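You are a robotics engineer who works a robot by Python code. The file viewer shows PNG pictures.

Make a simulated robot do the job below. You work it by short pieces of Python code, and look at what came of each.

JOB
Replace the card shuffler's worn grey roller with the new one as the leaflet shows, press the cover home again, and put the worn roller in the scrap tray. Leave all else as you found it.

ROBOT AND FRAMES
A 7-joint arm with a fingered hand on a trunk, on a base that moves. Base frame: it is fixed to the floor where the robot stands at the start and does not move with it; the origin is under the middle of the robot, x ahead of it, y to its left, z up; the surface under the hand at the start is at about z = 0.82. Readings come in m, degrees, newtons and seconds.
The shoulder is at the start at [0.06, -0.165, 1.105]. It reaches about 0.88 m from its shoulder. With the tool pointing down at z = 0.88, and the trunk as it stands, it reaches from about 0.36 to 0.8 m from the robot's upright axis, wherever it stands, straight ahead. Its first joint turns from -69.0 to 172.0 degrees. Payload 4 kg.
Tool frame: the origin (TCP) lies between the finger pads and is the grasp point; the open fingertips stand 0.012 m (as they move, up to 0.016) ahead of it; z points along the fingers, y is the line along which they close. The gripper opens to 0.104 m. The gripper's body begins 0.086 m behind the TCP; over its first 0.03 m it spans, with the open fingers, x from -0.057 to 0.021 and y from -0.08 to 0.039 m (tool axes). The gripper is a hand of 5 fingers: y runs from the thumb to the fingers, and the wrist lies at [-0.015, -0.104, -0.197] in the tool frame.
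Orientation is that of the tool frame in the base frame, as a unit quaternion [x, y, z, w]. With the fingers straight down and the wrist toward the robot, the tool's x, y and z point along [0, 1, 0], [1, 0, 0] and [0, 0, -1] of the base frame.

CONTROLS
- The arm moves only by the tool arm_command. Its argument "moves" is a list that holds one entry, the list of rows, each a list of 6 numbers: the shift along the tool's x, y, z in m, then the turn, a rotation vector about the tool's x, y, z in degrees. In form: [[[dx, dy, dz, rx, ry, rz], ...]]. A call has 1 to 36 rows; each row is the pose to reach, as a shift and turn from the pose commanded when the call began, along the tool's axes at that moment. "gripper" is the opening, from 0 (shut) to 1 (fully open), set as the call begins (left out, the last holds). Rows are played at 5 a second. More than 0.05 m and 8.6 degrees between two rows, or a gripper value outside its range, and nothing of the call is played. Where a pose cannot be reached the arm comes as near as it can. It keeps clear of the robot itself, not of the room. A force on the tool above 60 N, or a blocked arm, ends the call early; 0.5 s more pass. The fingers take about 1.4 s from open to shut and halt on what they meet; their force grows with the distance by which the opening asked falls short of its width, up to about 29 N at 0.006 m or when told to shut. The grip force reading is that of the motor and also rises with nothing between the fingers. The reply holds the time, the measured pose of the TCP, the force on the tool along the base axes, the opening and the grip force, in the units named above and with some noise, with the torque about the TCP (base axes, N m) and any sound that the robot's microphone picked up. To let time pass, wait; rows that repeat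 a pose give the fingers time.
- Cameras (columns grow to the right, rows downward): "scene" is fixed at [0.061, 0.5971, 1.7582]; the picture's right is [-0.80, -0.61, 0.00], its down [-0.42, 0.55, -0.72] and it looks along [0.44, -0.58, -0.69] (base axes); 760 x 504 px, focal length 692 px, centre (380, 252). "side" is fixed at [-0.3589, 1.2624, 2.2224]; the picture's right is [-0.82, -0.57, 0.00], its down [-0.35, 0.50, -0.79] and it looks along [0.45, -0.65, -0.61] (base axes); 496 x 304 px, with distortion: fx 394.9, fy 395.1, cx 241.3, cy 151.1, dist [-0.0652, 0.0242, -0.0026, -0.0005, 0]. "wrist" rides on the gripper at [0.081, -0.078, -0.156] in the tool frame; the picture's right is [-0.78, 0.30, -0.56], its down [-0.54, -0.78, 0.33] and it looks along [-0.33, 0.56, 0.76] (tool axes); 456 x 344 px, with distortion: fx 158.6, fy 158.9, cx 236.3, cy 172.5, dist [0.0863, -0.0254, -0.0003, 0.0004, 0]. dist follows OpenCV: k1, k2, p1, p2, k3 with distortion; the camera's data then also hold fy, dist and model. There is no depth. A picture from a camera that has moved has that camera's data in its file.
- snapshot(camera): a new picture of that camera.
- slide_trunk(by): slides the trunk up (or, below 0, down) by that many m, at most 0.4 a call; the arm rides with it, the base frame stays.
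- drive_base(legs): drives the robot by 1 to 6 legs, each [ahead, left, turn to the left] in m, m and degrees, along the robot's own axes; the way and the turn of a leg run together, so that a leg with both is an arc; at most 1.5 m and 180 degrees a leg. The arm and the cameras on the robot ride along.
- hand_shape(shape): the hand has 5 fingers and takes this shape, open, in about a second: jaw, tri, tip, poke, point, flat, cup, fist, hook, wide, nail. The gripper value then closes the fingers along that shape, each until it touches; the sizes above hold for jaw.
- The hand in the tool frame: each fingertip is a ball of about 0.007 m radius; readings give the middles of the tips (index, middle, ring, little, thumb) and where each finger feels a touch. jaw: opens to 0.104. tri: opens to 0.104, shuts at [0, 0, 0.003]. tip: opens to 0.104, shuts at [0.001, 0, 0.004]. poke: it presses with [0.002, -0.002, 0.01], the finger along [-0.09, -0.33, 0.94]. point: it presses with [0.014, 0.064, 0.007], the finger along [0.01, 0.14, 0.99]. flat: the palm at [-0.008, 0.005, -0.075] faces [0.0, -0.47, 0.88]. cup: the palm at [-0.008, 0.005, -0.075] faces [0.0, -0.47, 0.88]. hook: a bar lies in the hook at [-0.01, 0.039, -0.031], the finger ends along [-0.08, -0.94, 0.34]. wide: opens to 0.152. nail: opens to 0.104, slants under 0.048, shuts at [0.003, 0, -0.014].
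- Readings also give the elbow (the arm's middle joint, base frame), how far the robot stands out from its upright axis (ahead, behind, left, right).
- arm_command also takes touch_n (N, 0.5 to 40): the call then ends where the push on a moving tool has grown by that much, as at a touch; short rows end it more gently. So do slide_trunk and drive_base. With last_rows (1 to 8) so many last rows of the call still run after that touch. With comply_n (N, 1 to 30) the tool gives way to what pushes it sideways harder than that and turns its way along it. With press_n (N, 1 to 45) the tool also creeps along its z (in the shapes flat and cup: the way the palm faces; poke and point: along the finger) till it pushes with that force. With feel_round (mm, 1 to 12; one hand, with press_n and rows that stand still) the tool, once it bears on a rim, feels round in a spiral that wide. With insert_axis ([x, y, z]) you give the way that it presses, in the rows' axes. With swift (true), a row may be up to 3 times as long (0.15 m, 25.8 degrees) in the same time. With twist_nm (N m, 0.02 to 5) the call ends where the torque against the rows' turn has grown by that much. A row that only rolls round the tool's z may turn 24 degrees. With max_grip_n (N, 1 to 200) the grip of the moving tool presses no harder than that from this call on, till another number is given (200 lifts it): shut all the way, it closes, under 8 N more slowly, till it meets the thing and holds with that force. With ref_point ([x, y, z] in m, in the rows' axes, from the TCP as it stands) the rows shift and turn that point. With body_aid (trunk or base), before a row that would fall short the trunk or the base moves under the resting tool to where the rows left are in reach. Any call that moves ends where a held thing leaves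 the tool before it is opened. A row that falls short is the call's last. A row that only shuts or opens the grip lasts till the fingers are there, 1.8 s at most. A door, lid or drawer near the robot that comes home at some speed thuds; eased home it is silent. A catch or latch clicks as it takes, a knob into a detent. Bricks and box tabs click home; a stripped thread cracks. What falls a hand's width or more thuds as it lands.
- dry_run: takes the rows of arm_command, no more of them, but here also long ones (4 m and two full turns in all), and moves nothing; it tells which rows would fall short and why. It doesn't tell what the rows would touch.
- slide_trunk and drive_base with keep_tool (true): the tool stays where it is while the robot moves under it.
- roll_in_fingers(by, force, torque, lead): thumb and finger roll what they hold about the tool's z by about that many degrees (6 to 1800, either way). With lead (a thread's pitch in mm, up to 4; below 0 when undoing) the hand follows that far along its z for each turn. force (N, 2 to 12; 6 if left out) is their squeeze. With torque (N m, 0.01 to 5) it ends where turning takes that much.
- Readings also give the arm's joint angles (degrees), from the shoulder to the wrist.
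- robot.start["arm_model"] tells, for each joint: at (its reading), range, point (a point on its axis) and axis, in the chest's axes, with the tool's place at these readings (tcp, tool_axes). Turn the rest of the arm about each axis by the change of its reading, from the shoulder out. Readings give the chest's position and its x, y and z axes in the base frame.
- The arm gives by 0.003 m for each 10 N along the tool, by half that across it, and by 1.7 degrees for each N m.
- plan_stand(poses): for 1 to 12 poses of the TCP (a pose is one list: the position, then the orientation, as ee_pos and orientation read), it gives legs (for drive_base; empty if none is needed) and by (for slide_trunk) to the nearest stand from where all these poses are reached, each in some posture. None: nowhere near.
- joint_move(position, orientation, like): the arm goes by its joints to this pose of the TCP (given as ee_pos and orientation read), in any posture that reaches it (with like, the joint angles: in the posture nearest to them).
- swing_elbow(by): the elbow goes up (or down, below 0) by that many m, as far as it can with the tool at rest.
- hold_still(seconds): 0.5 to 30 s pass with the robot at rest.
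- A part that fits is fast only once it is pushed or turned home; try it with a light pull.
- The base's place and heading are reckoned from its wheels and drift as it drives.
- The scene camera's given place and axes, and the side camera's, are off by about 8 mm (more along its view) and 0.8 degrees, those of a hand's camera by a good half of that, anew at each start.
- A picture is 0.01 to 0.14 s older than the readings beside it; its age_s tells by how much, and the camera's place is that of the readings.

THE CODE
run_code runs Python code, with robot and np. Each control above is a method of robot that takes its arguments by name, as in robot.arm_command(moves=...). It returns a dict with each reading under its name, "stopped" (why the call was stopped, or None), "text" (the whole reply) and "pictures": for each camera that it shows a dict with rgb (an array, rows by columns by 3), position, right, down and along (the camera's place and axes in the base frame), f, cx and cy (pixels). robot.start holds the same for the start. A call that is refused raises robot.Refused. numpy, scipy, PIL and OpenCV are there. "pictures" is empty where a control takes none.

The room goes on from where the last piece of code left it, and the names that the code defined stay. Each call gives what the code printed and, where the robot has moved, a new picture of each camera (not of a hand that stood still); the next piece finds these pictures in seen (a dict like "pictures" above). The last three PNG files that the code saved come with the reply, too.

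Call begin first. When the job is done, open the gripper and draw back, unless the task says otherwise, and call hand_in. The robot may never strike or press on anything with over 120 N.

Request:
begin()

```text
The code runs in /workdir/runs/start0.
clock: 0.0
ee_pos: [0.5225, -0.0056, 1.0804]
orientation: [0.707, 0.708, 0.0, -0.002]
wrist_force: [-0.7, -0.4, -0.4]
moment: [0.02, 0.0, 0.02]
opening: 0.1036
finger_force: 0.1
shape: jaw
fingertips: [[0.006, 0.0578, 0.0033], [-0.0104, 0.0588, 0.0038], [-0.0283, 0.0594, 0.0001], [-0.0431, 0.057, -0.0191], [0.0007, -0.0589, 0.0028]]
joint angles: [95.4, 27.2, -65.1, 107.9, -114.7, 106.2, -109.1]
elbow: [0.3688, -0.3039, 1.144]
trunk travel left (down, up): [-0.6, 0.31]
robot x, y, heading: [-0.0007, 0.002, -0.2]
stands out: [0.598, 0.24, 0.24, 0.378]
chest position: [0.0038, -0.0019, 1.1046]
chest axes: [[1.0, 0.0, -0.0028], [0.0, 1.0, 0.0018], [0.0028, -0.0018, 1.0]]
at 0 s; pictures: scene, wrist, side
```

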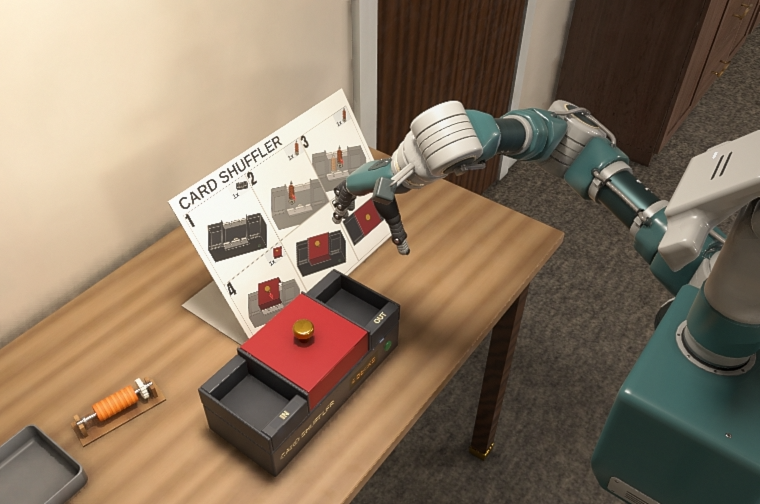

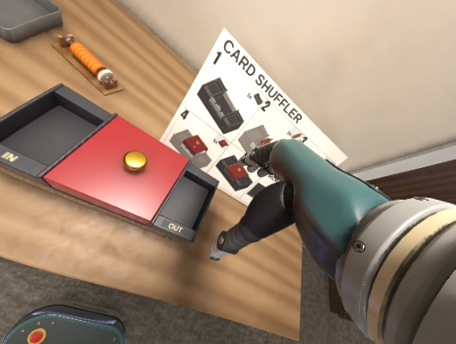

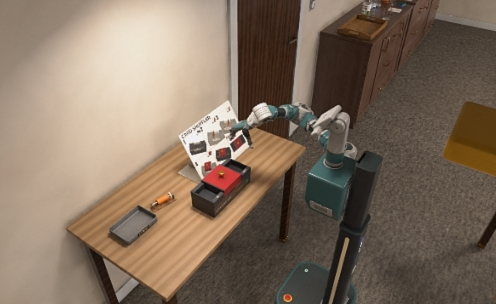

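```python
from PIL import Image
import cv2, os, json
print(robot.start.keys())
print(robot.start['arm_model'])
for k,v in robot.start['pictures'].items():
    print(k,{a:(b if a!='rgb' else b.shape) for a,b in v.items()})
def crop(p,box,s,name):
    im=Image.fromarray(p['rgb'] if isinstance(p,dict) else p).crop(box)
    im=im.resize((int(im.width*s),int(im.height*s)),Image.LANCZOS); im.save(name)
P=robot.start['pictures']
crop(P['scene'],(160,80,410,350),4,'a.png')
crop(P['scene'],(0,340,200,504),5,'b.png')
crop(P['wrist'],(0,0,360,260),3.2,'c.png')
```

```text
dict_keys(['stopped', 'text', 'clock', 'ee_pos', 'orientation', 'wrist_force', 'moment', 'opening', 'finger_force', 'shape', 'fingertips', 'joint angles', 'elbow', 'trunk travel left (down, up)', 'robot x, y, heading', 'stands out', 'chest position', 'chest axes', 'pictures', 'arm_model'])
{'at': [95.42, 27.15, -65.05, 107.88, -114.71, 106.19, -109.08], 'range': [[-66.0, 170.0], [-23.0, 147.0], [-147.0, 147.0], [2.0, 144.0], [-164.0, 164.0], [-115.0, 115.0], [-172.0, 172.0]], 'point': [[0.0569, -0.0931, 0.0002], [0.0569, -0.1631, 0.0004], [0.1472, -0.2096, 0.0093], [0.3654, -0.302, 0.0392], [0.3929, -0.2127, 0.0856], [0.4105, -0.015, 0.1748], [0.4438, -0.0151, 0.131]], 'axis': [[0.0, -1.0, 0.0018], [0.0972, -0.0018, -0.9953], [0.8856, -0.4562, 0.0873], [-0.2797, -0.3738, 0.8843], [0.0811, 0.9086, 0.4097], [-0.7521, 0.3255, -0.573], [0.6055, -0.002, -0.7958]], 'slides': [False, False, False, False, False, False, False], 'tcp': [0.5158, -0.0005, -0.022], 'tool_axes': [[0.0, 1.0, -0.0025], [1.0, 0.0, 0.0046], [0.0046, -0.0025, -1.0]]}
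scene {'position': array([0.061 , 0.5971, 1.7582]), 'right': array([-0.7962, -0.6051,  0.    ]), 'down': array([-0.4177,  0.5496, -0.7235]), 'along': array([ 0.4378, -0.576 , -0.6904]), 'f': 692.4, 'cx': 380.0, 'cy': 252.0, 'age_s': 0.087, 'rgb': (504, 760, 3)}
wrist {'position': array([0.4445, 0.078 , 1.237 ]), 'right': array([ 0.2958, -0.777 ,  0.5557]), 'down': array([-0.7783, -0.5334, -0.3314]), 'along': array([ 0.5539, -0.3345, -0.7624]), 'f': 158.6, 'cx': 236.3, 'cy': 172.5, 'fy': 158.9, 'dist': array([ 0.0863, -0.0254, -0.0003,  0.0004,  0.    ]), 'model': 'radial', 'age_s': 0.098, 'rgb': (344, 456, 3)}
side {'position': array([-0.3589,  1.2624,  2.2224]), 'right': array([-0.8211, -0.5708,  0.    ]), 'down': array([-0.3494,  0.5026, -0.7908]), 'along': array([ 0.4513, -0.6493, -0.6121]), 'f': 394.9, 'cx': 241.3, 'cy': 151.1, 'fy': 395.1, 'dist': array([-0.0652,  0.0242, -0.0026, -0.0005,  0.    ]), 'model': 'radial', 'age_s': 0.083, 'rgb': (304, 496, 3)}
at 0 s; pictures: a.png, b.png, c.png
```

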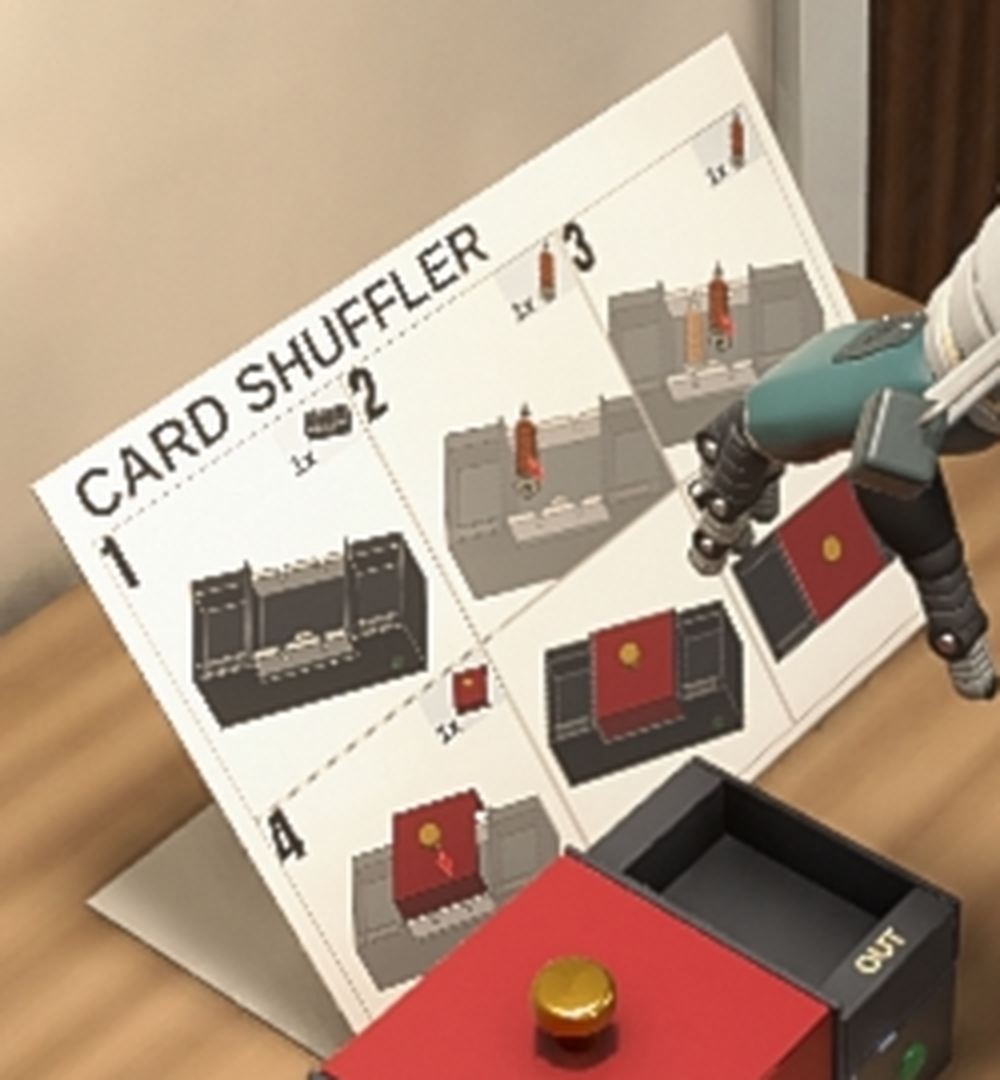

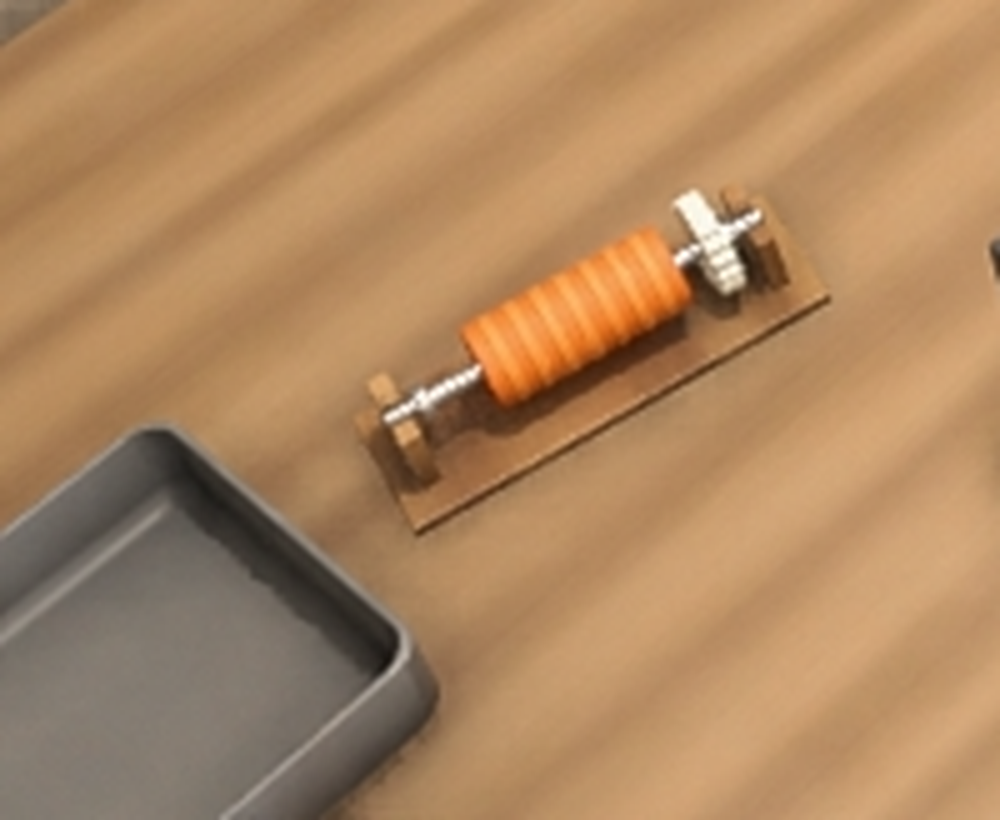

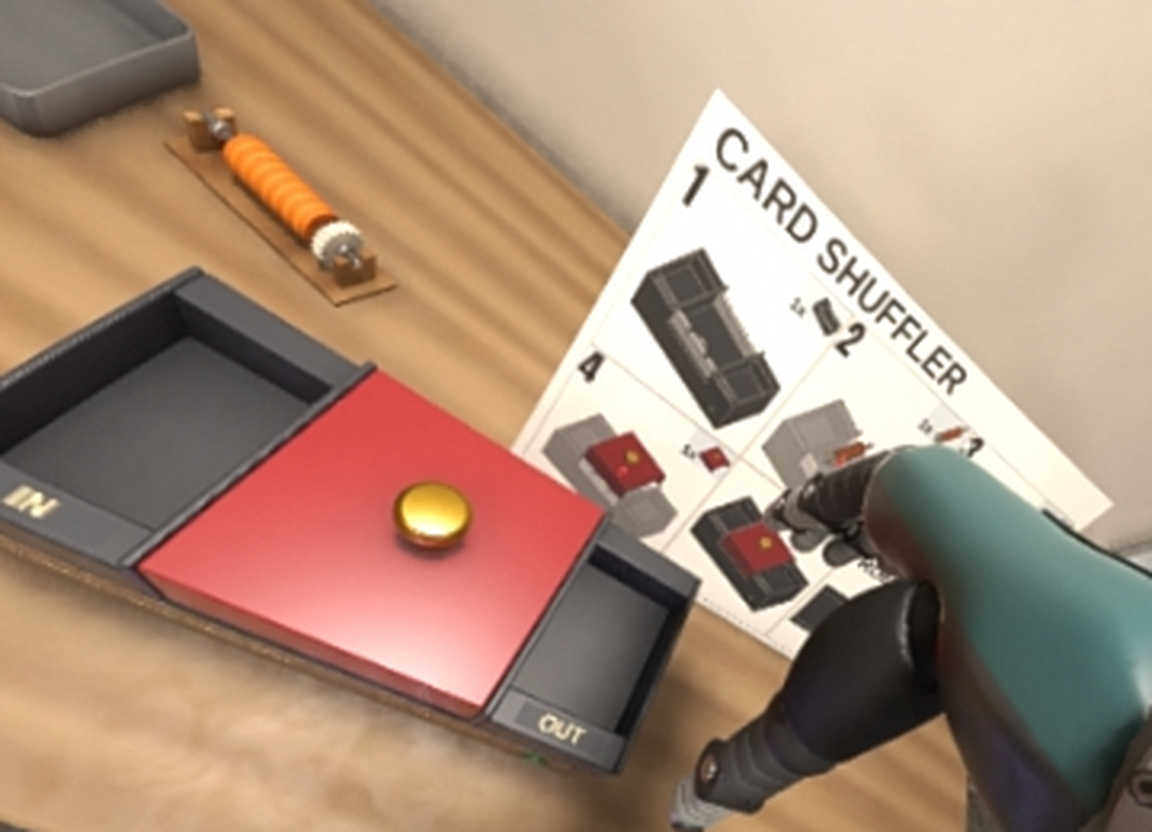

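```python
from scipy.spatial.transform import Rotation as Rot, Slerp
np.set_printoptions(precision=4,suppress=True,linewidth=160)
def Kd(p):
    K=np.array([[p['f'],0,p['cx']],[0,p.get('fy',p['f']),p['cy']],[0,0,1.]])
    return K,np.array(p.get('dist',np.zeros(5)),float)
def ray(p,u,v):
    K,d=Kd(p)
    x,y=cv2.undistortPointsIter(np.array([[[u,v]]],float),K,d,None,None,(3,50,1e-9))[0,0]
    r=np.array(p['right'])*x+np.array(p['down'])*y+np.array(p['along'])
    return np.array(p['position']),r/np.linalg.norm(r)
def onz(p,u,v,z):
    o,r=ray(p,u,v); return o+r*(z-o[2])/r[2]
def proj(p,X):
    X=np.atleast_2d(np.array(X,float))-np.array(p['position'])
    C=X@np.array([p['right'],p['down'],p['along']]).T
    K,d=Kd(p)
    return cv2.projectPoints(C,np.zeros(3),np.zeros(3),K,d)[0][:,0]
def tri(obs):
    A=np.zeros((3,3));b=np.zeros(3)
    for p,u,v in obs:
        o,r=ray(p,u,v); M=np.eye(3)-np.outer(r,r); A+=M;b+=M@o
    X=np.linalg.solve(A,b)
    return X,[np.round(proj(p,X)[0]-[u,v],1) for p,u,v in obs]
S0,W0,D0=P['scene'],P['wrist'],P['side']
print('knob',tri([(S0,303,327),(W0,135,160),(D0,221.5,174)]))
print('cover FL',tri([(S0,309,393),(W0,43.5,177)]))
print('cover FR',tri([(S0,367.5,334),(W0,150,222)]))
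print('cover BL',tri([(S0,240,347),(W0,118,115)]))
print('cover BR',tri([(S0,302,294),(W0,189,160)]))
print('leaf TL',tri([(S0,168,201),(W0,224.5,27.5)]))
print('leaf TR',tri([(S0,342,88),(W0,347.5,157.5)]))
print('holder FL',tri([(S0,83.6,446),(W0,51.5,45)]))
print('holder FR',tri([(S0,166,399.5),(W0,105,94.5)]))
print('gear',tri([(S0,142,388),(W0,105.5,76)]))
for nm,uv in dict(tblc=(564,236),tblf=(350,503),tray=(32,426),tray2=(87,474),leafb=(183,305),bodyFL=(275,476),bodyFR=(398,343)).items():
    print(nm,onz(S0,*uv,0.82))
for uv in [(67,228),(168,300),(305,148),(111,229),(137,206),(157,218),(129,243)]:
    print(uv,onz(D0,*uv,0.82))
```

```text
knob (array([0.5553, 0.1271, 0.9579]), [array([4.3, 1.1]), array([-0.3, -0.2]), array([-1.3, -0.3])])
cover FL (array([0.4899, 0.1975, 0.9267]), [array([1.4, 0.6]), array([ 0.5, -1.7])])
cover FR (array([0.4914, 0.057 , 0.9226]), [array([2.3, 0.3]), array([-0. , -2.3])])
cover BL (array([0.6287, 0.1991, 0.9267]), [array([1. , 0.9]), array([ 0.6, -1. ])])
cover BR (array([0.6317, 0.0561, 0.9206]), [array([0.8, 0.7]), array([ 0.4, -0.8])])
leaf TL (array([0.8237, 0.1355, 1.0758]), [array([-0. ,  0.2]), array([ 0.1, -0.1])])
leaf TR (array([ 0.8284, -0.2964,  1.0713]), [array([ 1.2, -0.4]), array([-0.7, -0.7])])
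holder FL (array([0.7578, 0.4248, 0.8121]), [array([1.4, 1.6]), array([ 0.8, -1.3])])
holder FR (array([0.7257, 0.2924, 0.8111]), [array([0.9, 0.9]), array([ 0.4, -0.7])])
gear (array([0.7552, 0.3094, 0.8355]), [array([1.1, 1.3]), array([ 0.6, -1. ])])
tblc [ 0.3895 -0.4467  0.82  ]
tblf [0.377  0.2519 0.82  ]
tray [0.8495 0.4532 0.82  ]
tray2 [0.7128 0.4509 0.82  ]
leafb [0.8565 0.142  0.82  ]
bodyFL [0.4907 0.2861 0.82  ]
bodyFR [ 0.4936 -0.0234  0.82  ]
(67, 228) [1.0088 0.7261 0.82  ]
(168, 300) [0.3651 0.7257 0.82  ]
(305, 148) [ 0.3848 -0.4629  0.82  ]
(111, 229) [0.8345 0.6088 0.82  ]
(137, 206) [0.845  0.4335 0.82  ]
(157, 218) [0.7075 0.4341 0.82  ]
(129, 243) [0.7039 0.617  0.82  ]
at 0 s; pictures: none, as the robot has not moved
```

```python
ST={'pos':np.array(robot.start['ee_pos']),'R':Rot.from_quat([0.70711,0.70711,0,0]),'last':robot.start}
R0=Rot.from_quat([0.70711,0.70711,0,0])
ST['R']=Rot.from_quat(robot.start['orientation'])
def upd(r,sync=False):
    ST['last']=r
    return r
def show(r):
    print('t',r['clock'],'pos',np.array(r['ee_pos']),'q',np.array(r['orientation']),'F',r['wrist_force'],'M',r.get('moment'),'open',r['opening'],'ff',r['finger_force'],'stop',r['stopped'])
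def cur():
    r=ST['last']; return np.array(r['ee_pos']),Rot.from_quat(r['orientation'])
def rows_to(p0,R0_,p1,R1,step=0.03,ang=6,nmin=1):
    d=np.array(p1)-p0; rv=(R0_.inv()*R1).as_rotvec(degrees=True)
    n=int(max(nmin,np.ceil(np.linalg.norm(d)/step),np.ceil(np.linalg.norm(rv)/ang)))
    dl=R0_.inv().apply(d)
    return [list(map(float,np.r_[dl*i/n,rv*i/n])) for i in range(1,n+1)]
def goto(p,R=None,step=0.03,ang=6,hold=1,verbose=True,**kw):
    p0,Rc=ST['pos'],ST['R']
    if R is None: R=Rc
    rows=rows_to(p0,Rc,p,R,step,ang)
    rows+= [rows[-1]]*hold
    assert len(rows)<=36,len(rows)
    r=robot.arm_command(moves=[rows],**kw); ST['last']=r
    if r['stopped'] or 'press_n' in kw or 'comply_n' in kw:
        ST['pos'],ST['R']=cur()
    else:
        ST['pos'],ST['R']=np.array(p,float),R
    if verbose: show(r)
    return r
def dry(p,R):
    p0,Rc=ST['pos'],ST['R']
    r=robot.dry_run(moves=[rows_to(p0,Rc,p,R,0.03,6)]); print(r['text']); return r
dry([0.52,-0.3,1.08],R0)
r=goto([0.52,-0.3,1.08],R0)
print(r['text'])
```

```text
every row is in reach
fingertips at the last pose, as now bent (base frame): [[0.576, -0.292, 1.078], [0.577, -0.309, 1.077], [0.577, -0.326, 1.081], [0.575, -0.341, 1.1], [0.459, -0.298, 1.079]]
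t 3.4 pos [ 0.518  -0.2976  1.0805] q [0.707 0.707 0.    0.002] F [0.1, -0.4, -1.4] M [-0.04, 0.03, 0.0] open 0.1036 ff 0.1 stop None
clock: 3.4
ee_pos: [0.518, -0.2976, 1.0805]
orientation: [0.707, 0.707, 0.0, 0.002]
wrist_force: [0.1, -0.4, -1.4]
moment: [-0.04, 0.03, 0.0]
opening: 0.1036
finger_force: 0.1
shape: jaw
fingertips: [[0.006, 0.0578, 0.0033], [-0.0104, 0.0588, 0.0038], [-0.0283, 0.0594, 0.0001], [-0.0431, 0.057, -0.0191], [0.0007, -0.0589, 0.0028]]
joint angles: [93.0, 70.3, -61.9, 109.0, -102.0, 89.4, -144.3]
elbow: [0.1908, -0.4795, 1.1229]
joints allow a turn about the tool's z of: [140.0, -20.0]
trunk travel left (down, up): [-0.6, 0.31]
robot x, y, heading: [-0.0007, 0.002, -0.2]
stands out: [0.594, 0.24, 0.24, 0.557]
chest position: [0.0019, -0.0037, 1.1072]
chest axes: [[1.0, 0.0, -0.002], [0.0, 1.0, 0.0035], [0.002, -0.0035, 1.0]]
at 3 s; pictures: scene, wrist, side
```

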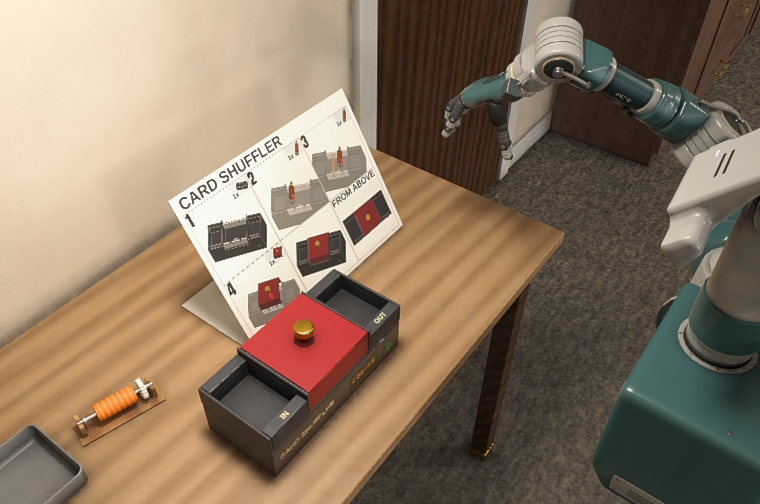

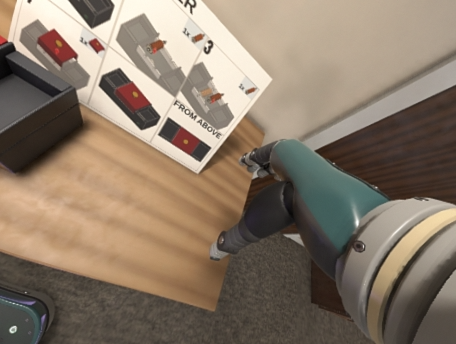

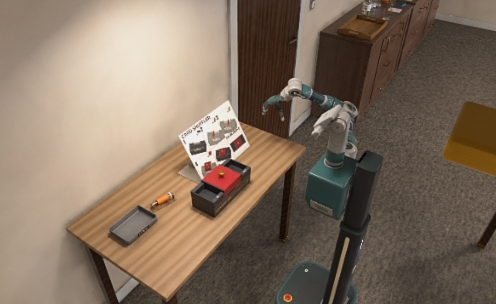

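```python
S1,W1=seen['scene'],seen['wrist']
print(tri([(S1,402.5,226),(W1,199.5,173.5)]))
print(tri([(S1,342,88),(W1,273,80),(W0,347.5,157.5)]))
r=goto([0.63,-0.25,1.0],R0)
W2=robot.snapshot(camera='wrist')['pictures']['wrist']
def rect(p,name,s=2600):
    TL=np.array([0.825,0.136,1.074]);TR=np.array([0.828,-0.296,1.072]);BR=tri([(S1,402.5,226),(W1,199.5,173.5)])[0]
    ex=TR-TL; ey=BR-TR
    w=int(np.linalg.norm(ex)*s);h=int(np.linalg.norm(ey)*s)
    U,V=np.meshgrid(np.linspace(0,1,w),np.linspace(0,1,h))
    X=TL+U[...,None]*ex+V[...,None]*ey
    uv=proj(p,X.reshape(-1,3)).reshape(h,w,2).astype(np.float32)
    Image.fromarray(cv2.remap(p['rgb'],uv[...,0],uv[...,1],cv2.INTER_CUBIC)).save(name)
rect(W2,'a.png');rect(S1,'b.png')
```

```text
(array([ 0.6777, -0.2934,  0.7994]), [array([0.4, 0.4]), array([ 0.2, -0.4])])
(array([ 0.8225, -0.2898,  1.0753]), [array([1.3, 0.1]), array([0. , 0.3]), array([-0.3, -1.1])])
t 5.1 pos [ 0.6276 -0.2482  1.0009] q [0.707 0.707 0.    0.002] F [0.0, 0.0, -0.3] M [-0.02, 0.02, 0.0] open 0.1037 ff 0.1 stop None
at 5 s; pictures: scene, wrist, side, a.png, b.png
```

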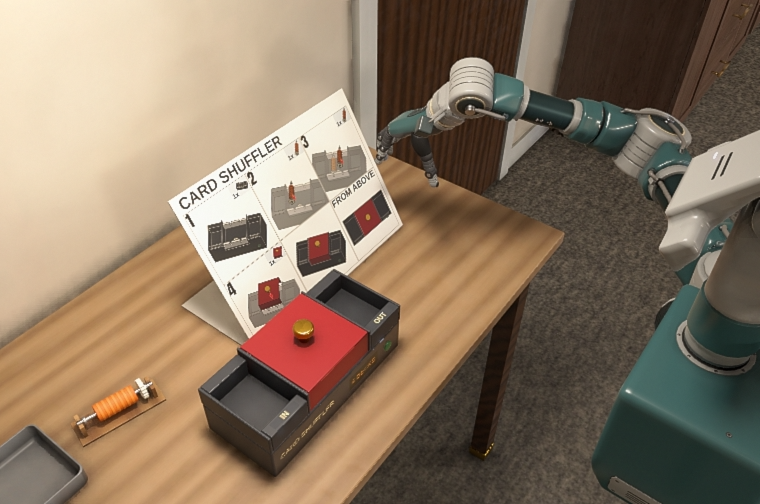

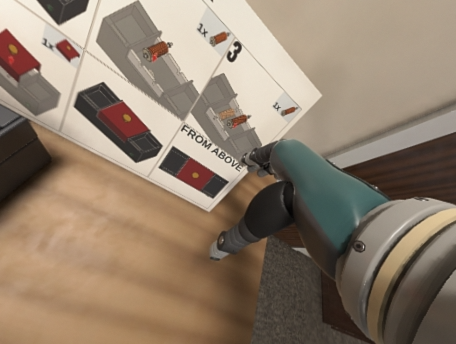

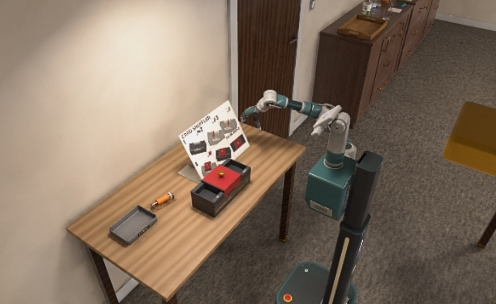

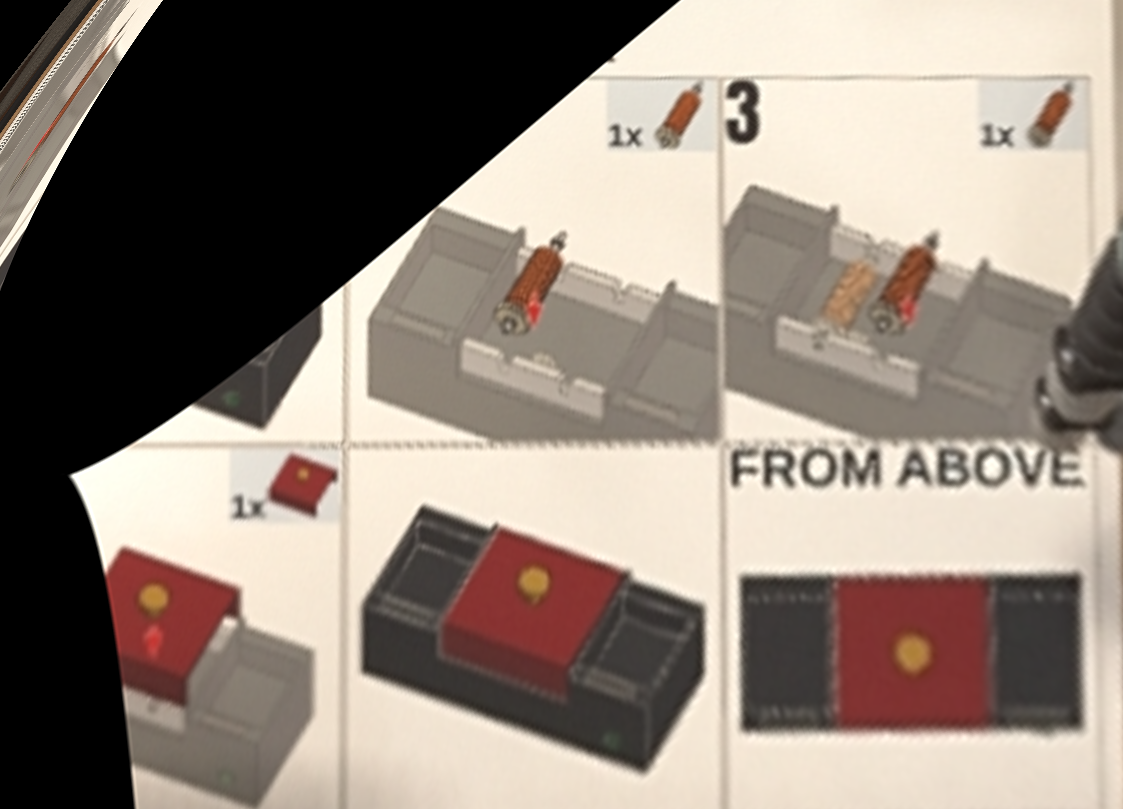

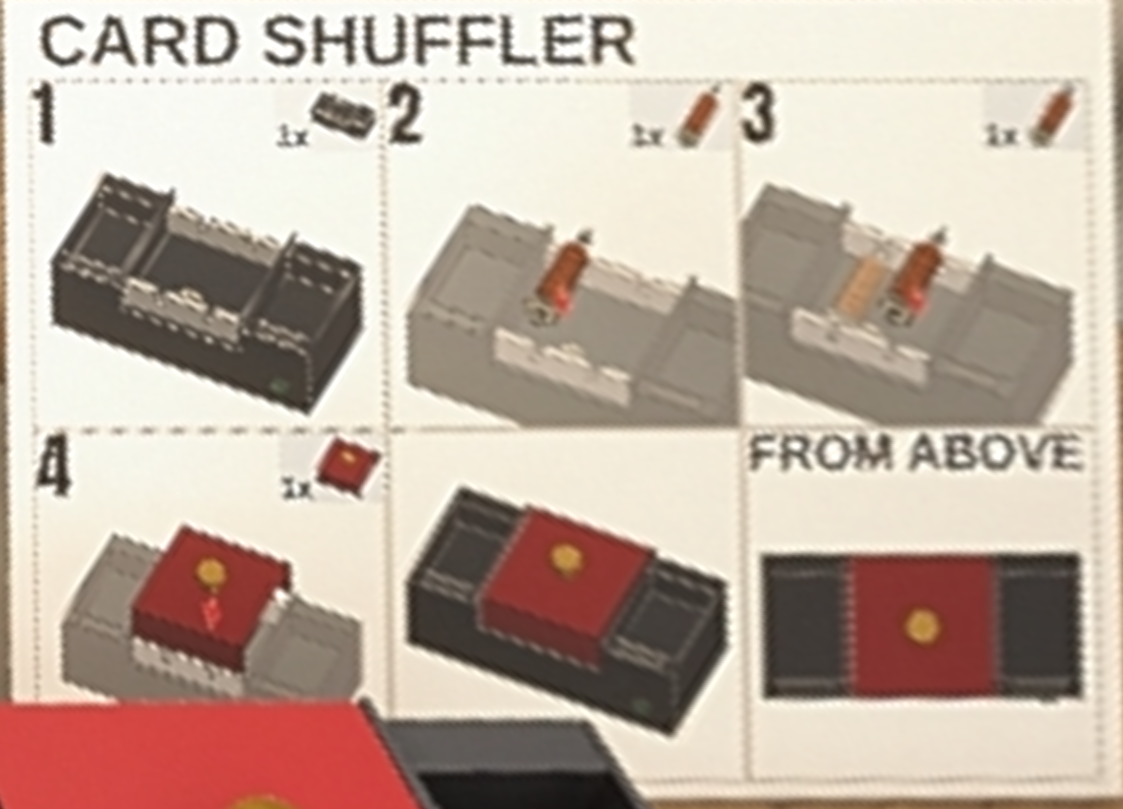

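```python
def Ry(a): return Rot.from_euler('z',a,degrees=True)*R0
def pose(p,R): return [float(x) for x in list(p)+list(R.as_quat())]
r=goto([0.52,-0.1,1.08],R0)
poses=[pose([0.56,0.127,0.95],Ry(0)),pose([0.5,-0.17,0.86],Ry(0)),pose([0.56,0.16,0.88],Ry(-90)),pose([0.56,0.09,0.88],Ry(-90)),pose([0.56,0.12,1.02],Ry(-90)),pose([0.77,0.36,0.835],Ry(-14)),pose([0.78,0.52,0.84],Ry(0))]
print(robot.plan_stand(poses=poses)['text'])
for q in poses:
    print(q[:3],robot.plan_stand(poses=[q])['text'])
for a in (-90,90):
    print(a); dry([0.56,0.127,1.02],Ry(a))
```

```text
t 7.1 pos [ 0.5186 -0.0981  1.083 ] q [0.707 0.707 0.    0.002] F [0.2, -0.6, 1.4] M [0.0, -0.01, -0.02] open 0.1037 ff 0.1 stop None
legs: [[0.15, 0.45, 0.0]]
by: 0.0
[0.56, 0.127, 0.95] legs: []
by: 0.0
[0.5, -0.17, 0.86] legs: []
by: 0.0
[0.56, 0.16, 0.88] legs: [[0.15, 0.075, 0.0]]
by: 0.0
[0.56, 0.09, 0.88] legs: [[0.075, 0.075, 0.0]]
by: 0.0
[0.56, 0.12, 1.02] legs: [[0.075, 0.075, 0.0]]
by: 0.0
[0.77, 0.36, 0.835] legs: [[0.225, 0.225, 0.0]]
by: 0.0
[0.78, 0.52, 0.84] legs: [[0.3, 0.3, 0.0]]
by: 0.0
-90
every row is in reach
fingertips at the last pose, as now bent (base frame): [[0.565, 0.071, 1.017], [0.548, 0.07, 1.016], [0.531, 0.07, 1.02], [0.515, 0.072, 1.039], [0.559, 0.188, 1.018]]
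90
would fall short: row 11, 12, 13, 14, 15 (row 11: joint 7 at its end (1 is at the shoulder); short by 0.018 m and 7.0 degrees; another posture of the arm reaches the last pose; with body_aid the robot looks for a place from which the rows are in reach)
fingertips at the last pose, as now bent (base frame): [[0.553, 0.187, 1.017], [0.57, 0.188, 1.016], [0.587, 0.188, 1.02], [0.602, 0.186, 1.039], [0.559, 0.07, 1.018]]
at 7 s; pictures: scene, wrist, side
```

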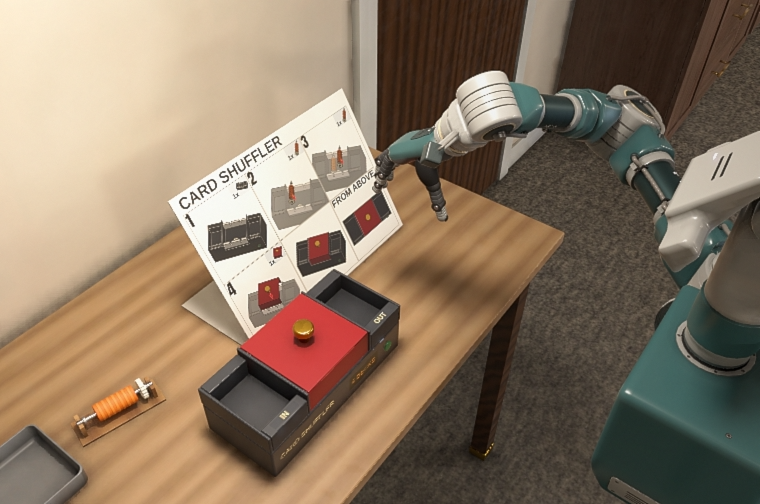

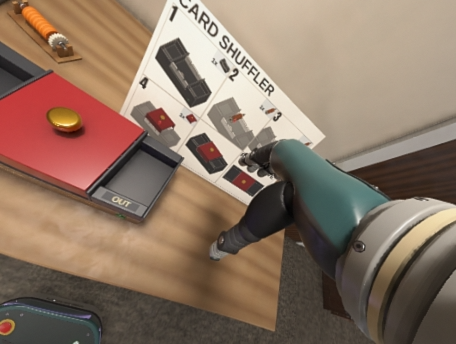

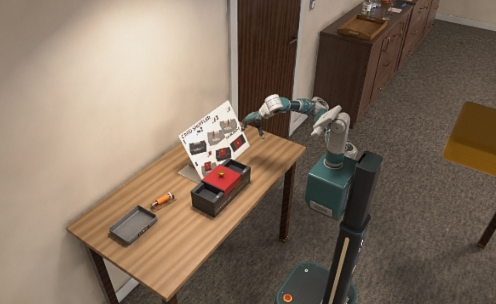

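```python
from scipy.optimize import least_squares
AM=robot.start['arm_model']
at=np.array(AM['at']);rng=np.array(AM['range']);pts=np.array(AM['point']);axs=np.array(AM['axis']);axs/=np.linalg.norm(axs,axis=1)[:,None]
def fk(q):
    R=np.eye(3);t=np.zeros(3);J=[]
    for i in range(7):
        J.append(R@pts[i]+t)
        Ri=Rot.from_rotvec(axs[i]*np.radians(q[i]-at[i])).as_matrix()
        t=t+R@(pts[i]-Ri@pts[i]);R=R@Ri
    return R@np.array(AM['tcp'])+t,R@np.array(AM['tool_axes']).T,J
def ik(p,R,base,q0=None,h=0):
    Rb=Rot.from_euler('z',base[2],degrees=True)
    pc=Rb.inv().apply(np.array(p)-[base[0]+0.003,base[1]-0.003,1.105+h]);Rc=(Rb.inv()*R).as_matrix()
    q0=at if q0 is None else q0
    mid=rng.mean(1);half=(rng[:,1]-rng[:,0])/2
    def f(q):
        a,b,_=fk(q); return np.r_[(a-pc)*1000,Rot.from_matrix(Rc.T@b).as_rotvec(degrees=True)*3,((q-mid)/half)**3*0.5]
    s=least_squares(f,np.clip(q0,rng[:,0]+1.1,rng[:,1]-1.1),bounds=(rng[:,0]+1,rng[:,1]-1),max_nfev=60)
    return np.linalg.norm(s.fun[:6]),s.x
T={'knob':([0.56,0.127,0.95],Ry(0)),'knob-45':([0.56,0.127,0.95],Ry(-45)),'parkL':([0.52,0.43,0.86],Ry(0)),'parkR':([0.52,-0.15,0.86],Ry(-45)),'rolL':([0.56,0.16,0.88],Ry(-90)),'rolR':([0.56,0.09,0.88],Ry(-90)),'new':([0.77,0.36,0.83],Ry(-14)),'tray':([0.78,0.52,0.84],Ry(0))}
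for base,h in [((0.08,0.3,0),0),((0.1,0.35,0),0),((0.1,0.35,0),-0.1),((0.05,0.4,0),-0.05)]:
    print(base,h)
    for k,(p,R) in T.items():
        e,q=ik(p,R,base,h=h); print('  ',k,round(e,1),np.round(q))
print(tri([(seen['scene'],672,245),(seen['side'],314,131)]))
```

```text
(0.08, 0.3, 0) 0
   knob 0.0 [  72.   62.  -61.  129. -121.   88. -119.]
   knob-45 0.0 [ 116.   47. -112.  125. -109.   96.  -61.]
   parkL 0.0 [ 102.    5. -109.  113. -121.   82.  -66.]
   parkR 0.0 [  35.   94.  -47.  119. -130.   69.  -98.]
   rolL 0.0 [ 111.   27. -121.  107.  -88.  101.  -17.]
   rolR 0.0 [ 112.   39. -123.  110.  -95.  101.  -24.]
   new 0.0 [  85.    7.  -97.   64. -128.   72. -100.]
   tray 1.9 [  83.  -22.  -90.   26. -126.   61. -123.]
(0.1, 0.35, 0) 0
   knob 0.0 [  55.   70.  -41.  132. -119.   87. -127.]
   knob-45 0.0 [ 115.   59. -110.  129. -113.   98.  -68.]
   parkL 0.0 [ 100.   14. -108.  124. -125.   85.  -65.]
   parkR 0.0 [  41.  101.  -56.  115. -126.   59. -103.]
   rolL 0.0 [ 114.   36. -125.  114.  -91.   99.  -19.]
   rolR 0.0 [ 113.   48. -124.  116. -100.  102.  -27.]
   new 0.0 [  91.   15. -105.   76. -124.   69.  -94.]
   tray 0.0 [  88.   -7. -101.   52. -120.   64. -110.]
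(0.1, 0.35, 0) -0.1
   knob 0.0 [ 106.   72.  -79.  126. -100.   86. -126.]
   knob-45 0.0 [ 131.   56. -110.  124.  -99.  102.  -75.]
   parkL 0.0 [ 113.   16. -100.  123. -109.   86.  -71.]
   parkR 0.0 [  62.  101.  -57.  115. -116.   75. -116.]
   rolL 0.0 [ 130.   35. -126.  113.  -79.  102.  -26.]
   rolR 0.0 [ 130.   47. -127.  114.  -88.  106.  -34.]
   new 0.0 [ 100.   16. -103.   78. -115.   74.  -99.]
   tray 0.0 [  97.   -6.  -97.   53. -112.   70. -115.]
(0.05, 0.4, 0) -0.05
   knob 0.0 [  68.   70.  -47.  117. -111.   85. -139.]
   knob-45 0.0 [ 117.   62. -106.  117. -112.   96.  -84.]
   parkL 0.0 [ 106.   26. -106.  122. -120.   80.  -78.]
   parkR 0.0 [  42.   94.  -45.  100. -119.   66. -120.]
   rolL 0.0 [ 118.   41. -123.  104.  -93.  103.  -34.]
   rolR 0.0 [ 117.   51. -123.  104. -101.  103.  -43.]
   new 0.0 [  92.   18.  -99.   67. -120.   68. -109.]
   tray 0.0 [  92.   -5.  -99.   44. -112.   62. -123.]
(array([0.1235, 0.0863, 1.351 ]), [array([ 5.9, -7.1]), array([-1.1,  1.7])])
at 7 s; pictures: none, as the robot has not moved
```

```python
W3=seen['wrist']
r=robot.drive_base(legs=[[0.0,0.35,0],[0.08,0,0]]); ST['last']=r; ST['pos'],ST['R']=cur(); print(r['text'])
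```

```text
clock: 10.5
ee_pos: [0.5927, 0.2464, 1.0804]
orientation: [0.707, 0.707, -0.001, 0.002]
wrist_force: [-0.5, 0.3, -0.5]
moment: [-0.02, 0.02, 0.0]
opening: 0.1037
finger_force: 0.1
shape: jaw
fingertips: [[0.006, 0.0578, 0.0033], [-0.0104, 0.0588, 0.0038], [-0.0283, 0.0594, 0.0001], [-0.0431, 0.057, -0.0191], [0.0007, -0.0589, 0.0028]]
joint angles: [98.5, 43.7, -67.6, 113.4, -108.3, 99.6, -116.1]
elbow: [0.3888, -0.0393, 1.1504]
trunk travel left (down, up): [-0.599, 0.311]
robot x, y, heading: [0.0737, 0.342, 0.1]
stands out: [0.595, 0.24, 0.24, 0.463]
chest position: [0.0779, 0.3423, 1.1038]
chest axes: [[1.0, 0.0001, -0.0029], [-0.0001, 1.0, 0.0025], [0.0029, -0.0025, 1.0]]
at 11 s; pictures: scene, wrist, side
```

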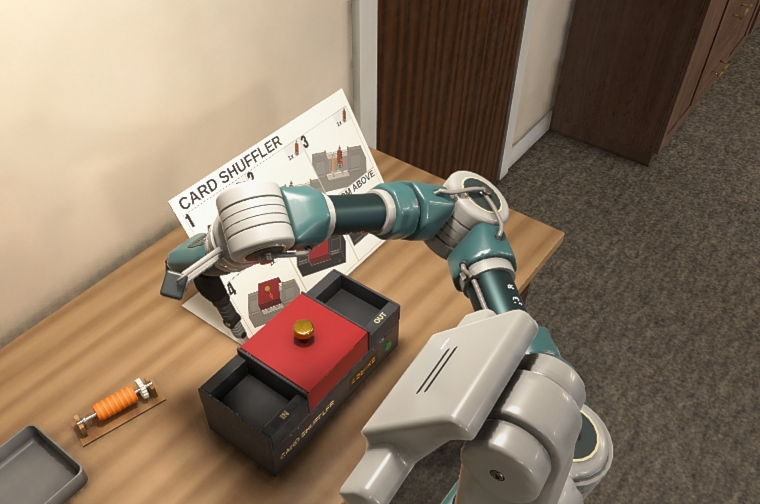

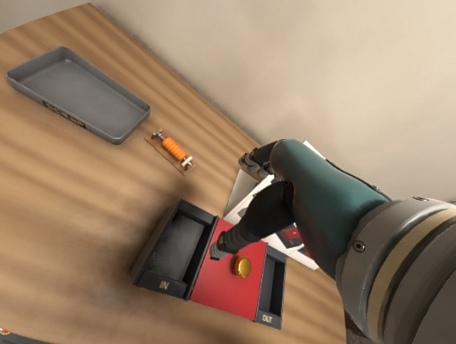

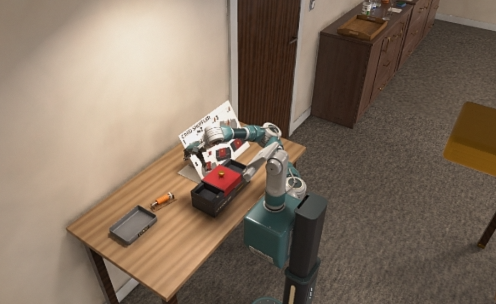

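```python
def snap(cam='wrist',n=1):
    ps=[robot.snapshot(camera=cam) for i in range(n)]
    p=dict(ps[-1]['pictures'][cam])
    if n>1:
        p['rgb']=np.mean([q['pictures'][cam]['rgb'].astype(float) for q in ps],0).round().astype(np.uint8)
    r=ps[-1]
    if 'ee_pos' not in r: r=ST['last']
    p['ee']=np.array(r['ee_pos']);p['q']=np.array(r['orientation'])
    return p
r=robot.hand_shape(shape='tri'); ST['last']=r; print(r['fingertips'])
V=[]
for p,a in [([0.58,0.09,1.06],0),([0.60,0.06,1.0],20),([0.56,0.09,1.01],-20),([0.53,0.10,1.02],-50),([0.52,0.10,1.01],-90),([0.50,0.07,1.07],-90)]:
    r=goto(p,Ry(a),hold=3)
    V.append(snap(n=2))
def mont(ps,name,cols=3,s=1):
    ims=[p['rgb'] if isinstance(p,dict) else p for p in ps]
    while len(ims)%cols: ims.append(np.zeros_like(ims[0]))
    M=np.vstack([np.hstack(ims[i:i+cols]) for i in range(0,len(ims),cols)])
    im=Image.fromarray(M); im.resize((int(im.width*s),int(im.height*s)),Image.LANCZOS).save(name)
mont(V,'a.png')
print(robot.snapshot(camera='wrist').keys())
```

```text
[[0.0083, 0.0583, 0.0034], [-0.0098, 0.0592, 0.0043], [-0.0251, -0.0069, -0.0508], [-0.0365, -0.01, -0.0557], [-0.0007, -0.0597, 0.0019]]
t 13.4 pos [0.5808 0.0897 1.0608] q [ 0.706  0.708  0.002 -0.001] F [0.2, -0.3, -0.1] M [0.01, -0.02, 0.0] open 0.1019 ff 0.0 stop None
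t 14.9 pos [0.6003 0.0596 1.0008] q [ 0.574  0.819 -0.001 -0.003] F [-0.1, -0.3, 0.2] M [0.01, -0.02, 0.02] open 0.1019 ff 0.1 stop None
t 17.0 pos [0.5601 0.0911 1.0102] q [0.819 0.574 0.003 0.002] F [0.1, 0.5, 0.2] M [0.03, 0.0, 0.0] open 0.1019 ff 0.1 stop None
t 19.1 pos [0.5314 0.0996 1.0202] q [ 0.94   0.342  0.    -0.001] F [0.7, -0.5, -0.4] M [-0.02, -0.02, 0.05] open 0.1019 ff 0.0 stop None
t 21.2 pos [0.5206 0.1003 1.0103] q [ 1.     0.     0.002 -0.003] F [-0.4, 0.3, 0.2] M [0.02, -0.01, -0.03] open 0.1019 ff 0.1 stop None
t 22.6 pos [0.5009 0.0712 1.0725] q [ 1.     0.001  0.002 -0.003] F [-0.3, -0.1, -0.3] M [-0.01, 0.03, 0.0] open 0.1019 ff 0.1 stop None
dict_keys(['stopped', 'text', 'taken', 'pictures'])
at 23 s; pictures: scene, wrist, side, a.png
```

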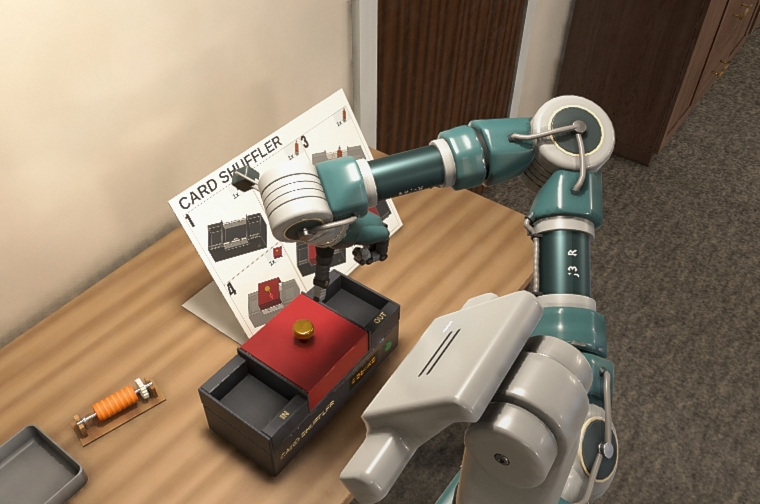

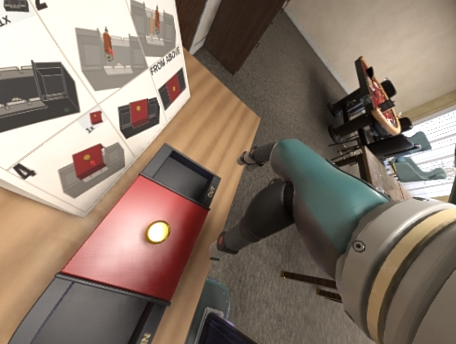

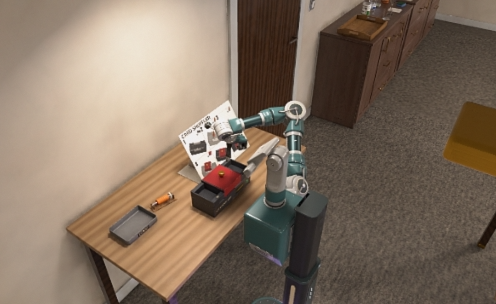

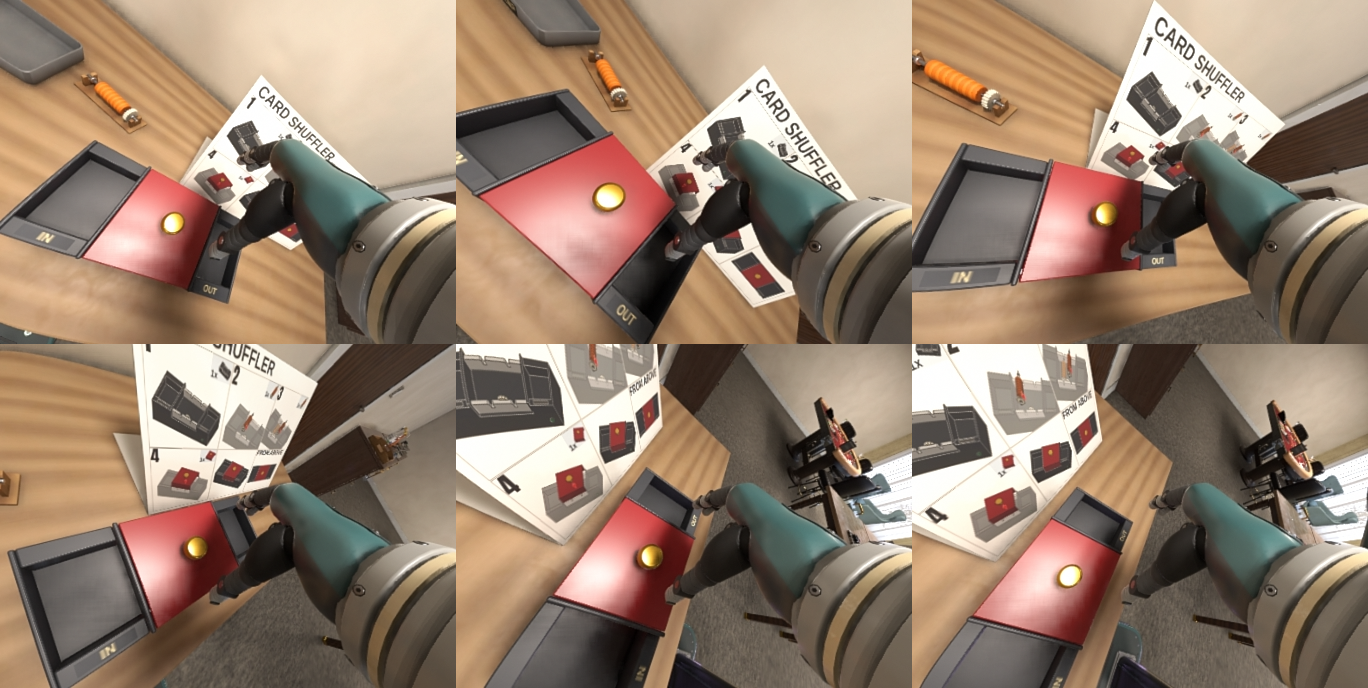

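```python
from PIL import ImageDraw
def zoom(p,box,s,name=None,pts3=None,lines3=None,grid=20,gamma=1.0):
    a=p['rgb']
    if gamma!=1: a=(255*(a/255.)**gamma).astype(np.uint8)
    im=Image.fromarray(a).crop(box); im=im.resize((int(im.width*s),int(im.height*s)),Image.BICUBIC)
    d=ImageDraw.Draw(im)
    def T(uv): return ((uv[0]-box[0]+0.5)*s,(uv[1]-box[1]+0.5)*s)
    if grid:
        for u in range((box[0]//grid+1)*grid,box[2],grid):
            x=T((u,0))[0]; d.line([x,0,x,8],fill=(0,255,255)); d.text((x+2,8),str(u),fill=(0,255,255))
            for v in range((box[1]//grid+1)*grid,box[3],grid):
                y=T((0,v))[1]; d.ellipse([x-1,y-1,x+1,y+1],fill=(0,255,255))
        for v in range((box[1]//grid+1)*grid,box[3],grid):
            y=T((0,v))[1]; d.line([0,y,8,y],fill=(0,255,255)); d.text((10,y-4),str(v),fill=(0,255,255))
    if pts3 is not None:
        for uv in proj(p,pts3):
            x,y=T(uv); d.line([x-5,y,x+5,y],fill=(0,255,0)); d.line([x,y-5,x,y+5],fill=(0,255,0))
    if lines3 is not None:
        for L in lines3:
            L=np.array(L); Xs=np.vstack([np.linspace(L[i],L[i+1],8) for i in range(len(L)-1)])
            d.line([T(uv) for uv in proj(p,Xs)],fill=(0,255,0))
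    if name: im.save(name)
    return np.array(im)
man={'FL':{0:(83,257),1:(24,192),2:(107,281),3:(158,282),4:(206,286),5:(169,302)},
     'FR':{0:(187,290),1:(138,298),2:(228,270),4:(238,196),5:(208,210)},
     'BL':{0:(148,168),1:(155,137),2:(141,162),3:(119,179),4:(100,251),5:(61,272)},
     'BR':{0:(218,207),1:(219,208),2:(230,182),3:(214,157),4:(172,153),5:(139,175)},
     'knob':{0:(173.5,222.5),1:(153,196.5),2:(195,213.5),3:(197,204),4:(195.5,212),5:(158,231.5)},
     'TL':{0:(261.5,74.5),1:(308,66)}}
X0={}
for k,o in man.items():
    X,e=tri([(V[i],*uv) for i,uv in o.items()]); X0[k]=X; print(k,X,e)
C=[X0[k] for k in ['FL','FR','BR','BL','FL']]
ims=[]
for p in V:
    c=proj(p,X0['knob'])[0].astype(int)
    ims.append(zoom(p,(c[0]-135,c[1]-100,c[0]+85,c[1]+110),2.5,pts3=C))
mont(ims,'a.png')
for p in V:
    R=Rot.from_quat(p['q']); print(R.inv().apply(p['position']-p['ee']),R.inv().apply(p['along']),R.inv().apply(p['right']))
```

```text
FL [0.4839 0.1888 0.9469] [array([ 4.2, -1. ]), array([2.7, 2.7]), array([2.2, 0.9]), array([-0.6,  1.4]), array([1.8, 4. ]), array([-3.7,  2.4])]
FR [0.4828 0.0559 0.9421] [array([ 2.1, -0.5]), array([0.8, 3. ]), array([0.6, 0.7]), array([0. , 0.3]), array([-1.9,  2.4])]
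BL [0.6086 0.1909 0.9434] [array([4.7, 2.7]), array([ 1.7, -1.6]), array([1.7, 1.9]), array([-0.3,  2.6]), array([-4. ,  4.2]), array([-5.1,  4.4])]
BR [0.6096 0.0575 0.9462] [array([3. , 0.6]), array([ 2. , -1.7]), array([1.5, 1.5]), array([-2.1,  1.6]), array([-0.7,  1.3]), array([-0.9,  1.7])]
knob [0.5464 0.1237 0.9719] [array([2.2, 1.3]), array([2.1, 0.5]), array([0.6, 1.6]), array([ 0.5, -0.5]), array([-0.1,  1.8]), array([-3.6,  3.4])]
TL [0.8074 0.1341 1.0789] [array([-0.5,  0.1]), array([ 0.6, -0.1])]
[ 0.083  -0.0794 -0.1548] [-0.3383  0.5551  0.7599] [-0.7749  0.2939 -0.5596]
[ 0.0829 -0.0783 -0.155 ] [-0.3343  0.5575  0.7598] [-0.7769  0.2934 -0.557 ]
[ 0.0805 -0.0782 -0.156 ] [-0.333   0.5562  0.7614] [-0.7756  0.2976 -0.5566]
[ 0.0796 -0.0797 -0.1558] [-0.3324  0.5562  0.7617] [-0.7766  0.2968 -0.5556]
[ 0.0797 -0.0791 -0.1554] [-0.3353  0.5588  0.7586] [-0.7754  0.2937 -0.559 ]
[ 0.0786 -0.0772 -0.1544] [-0.3361  0.5591  0.7579] [-0.7739  0.2948 -0.5606]
at 23 s; pictures: a.png
```

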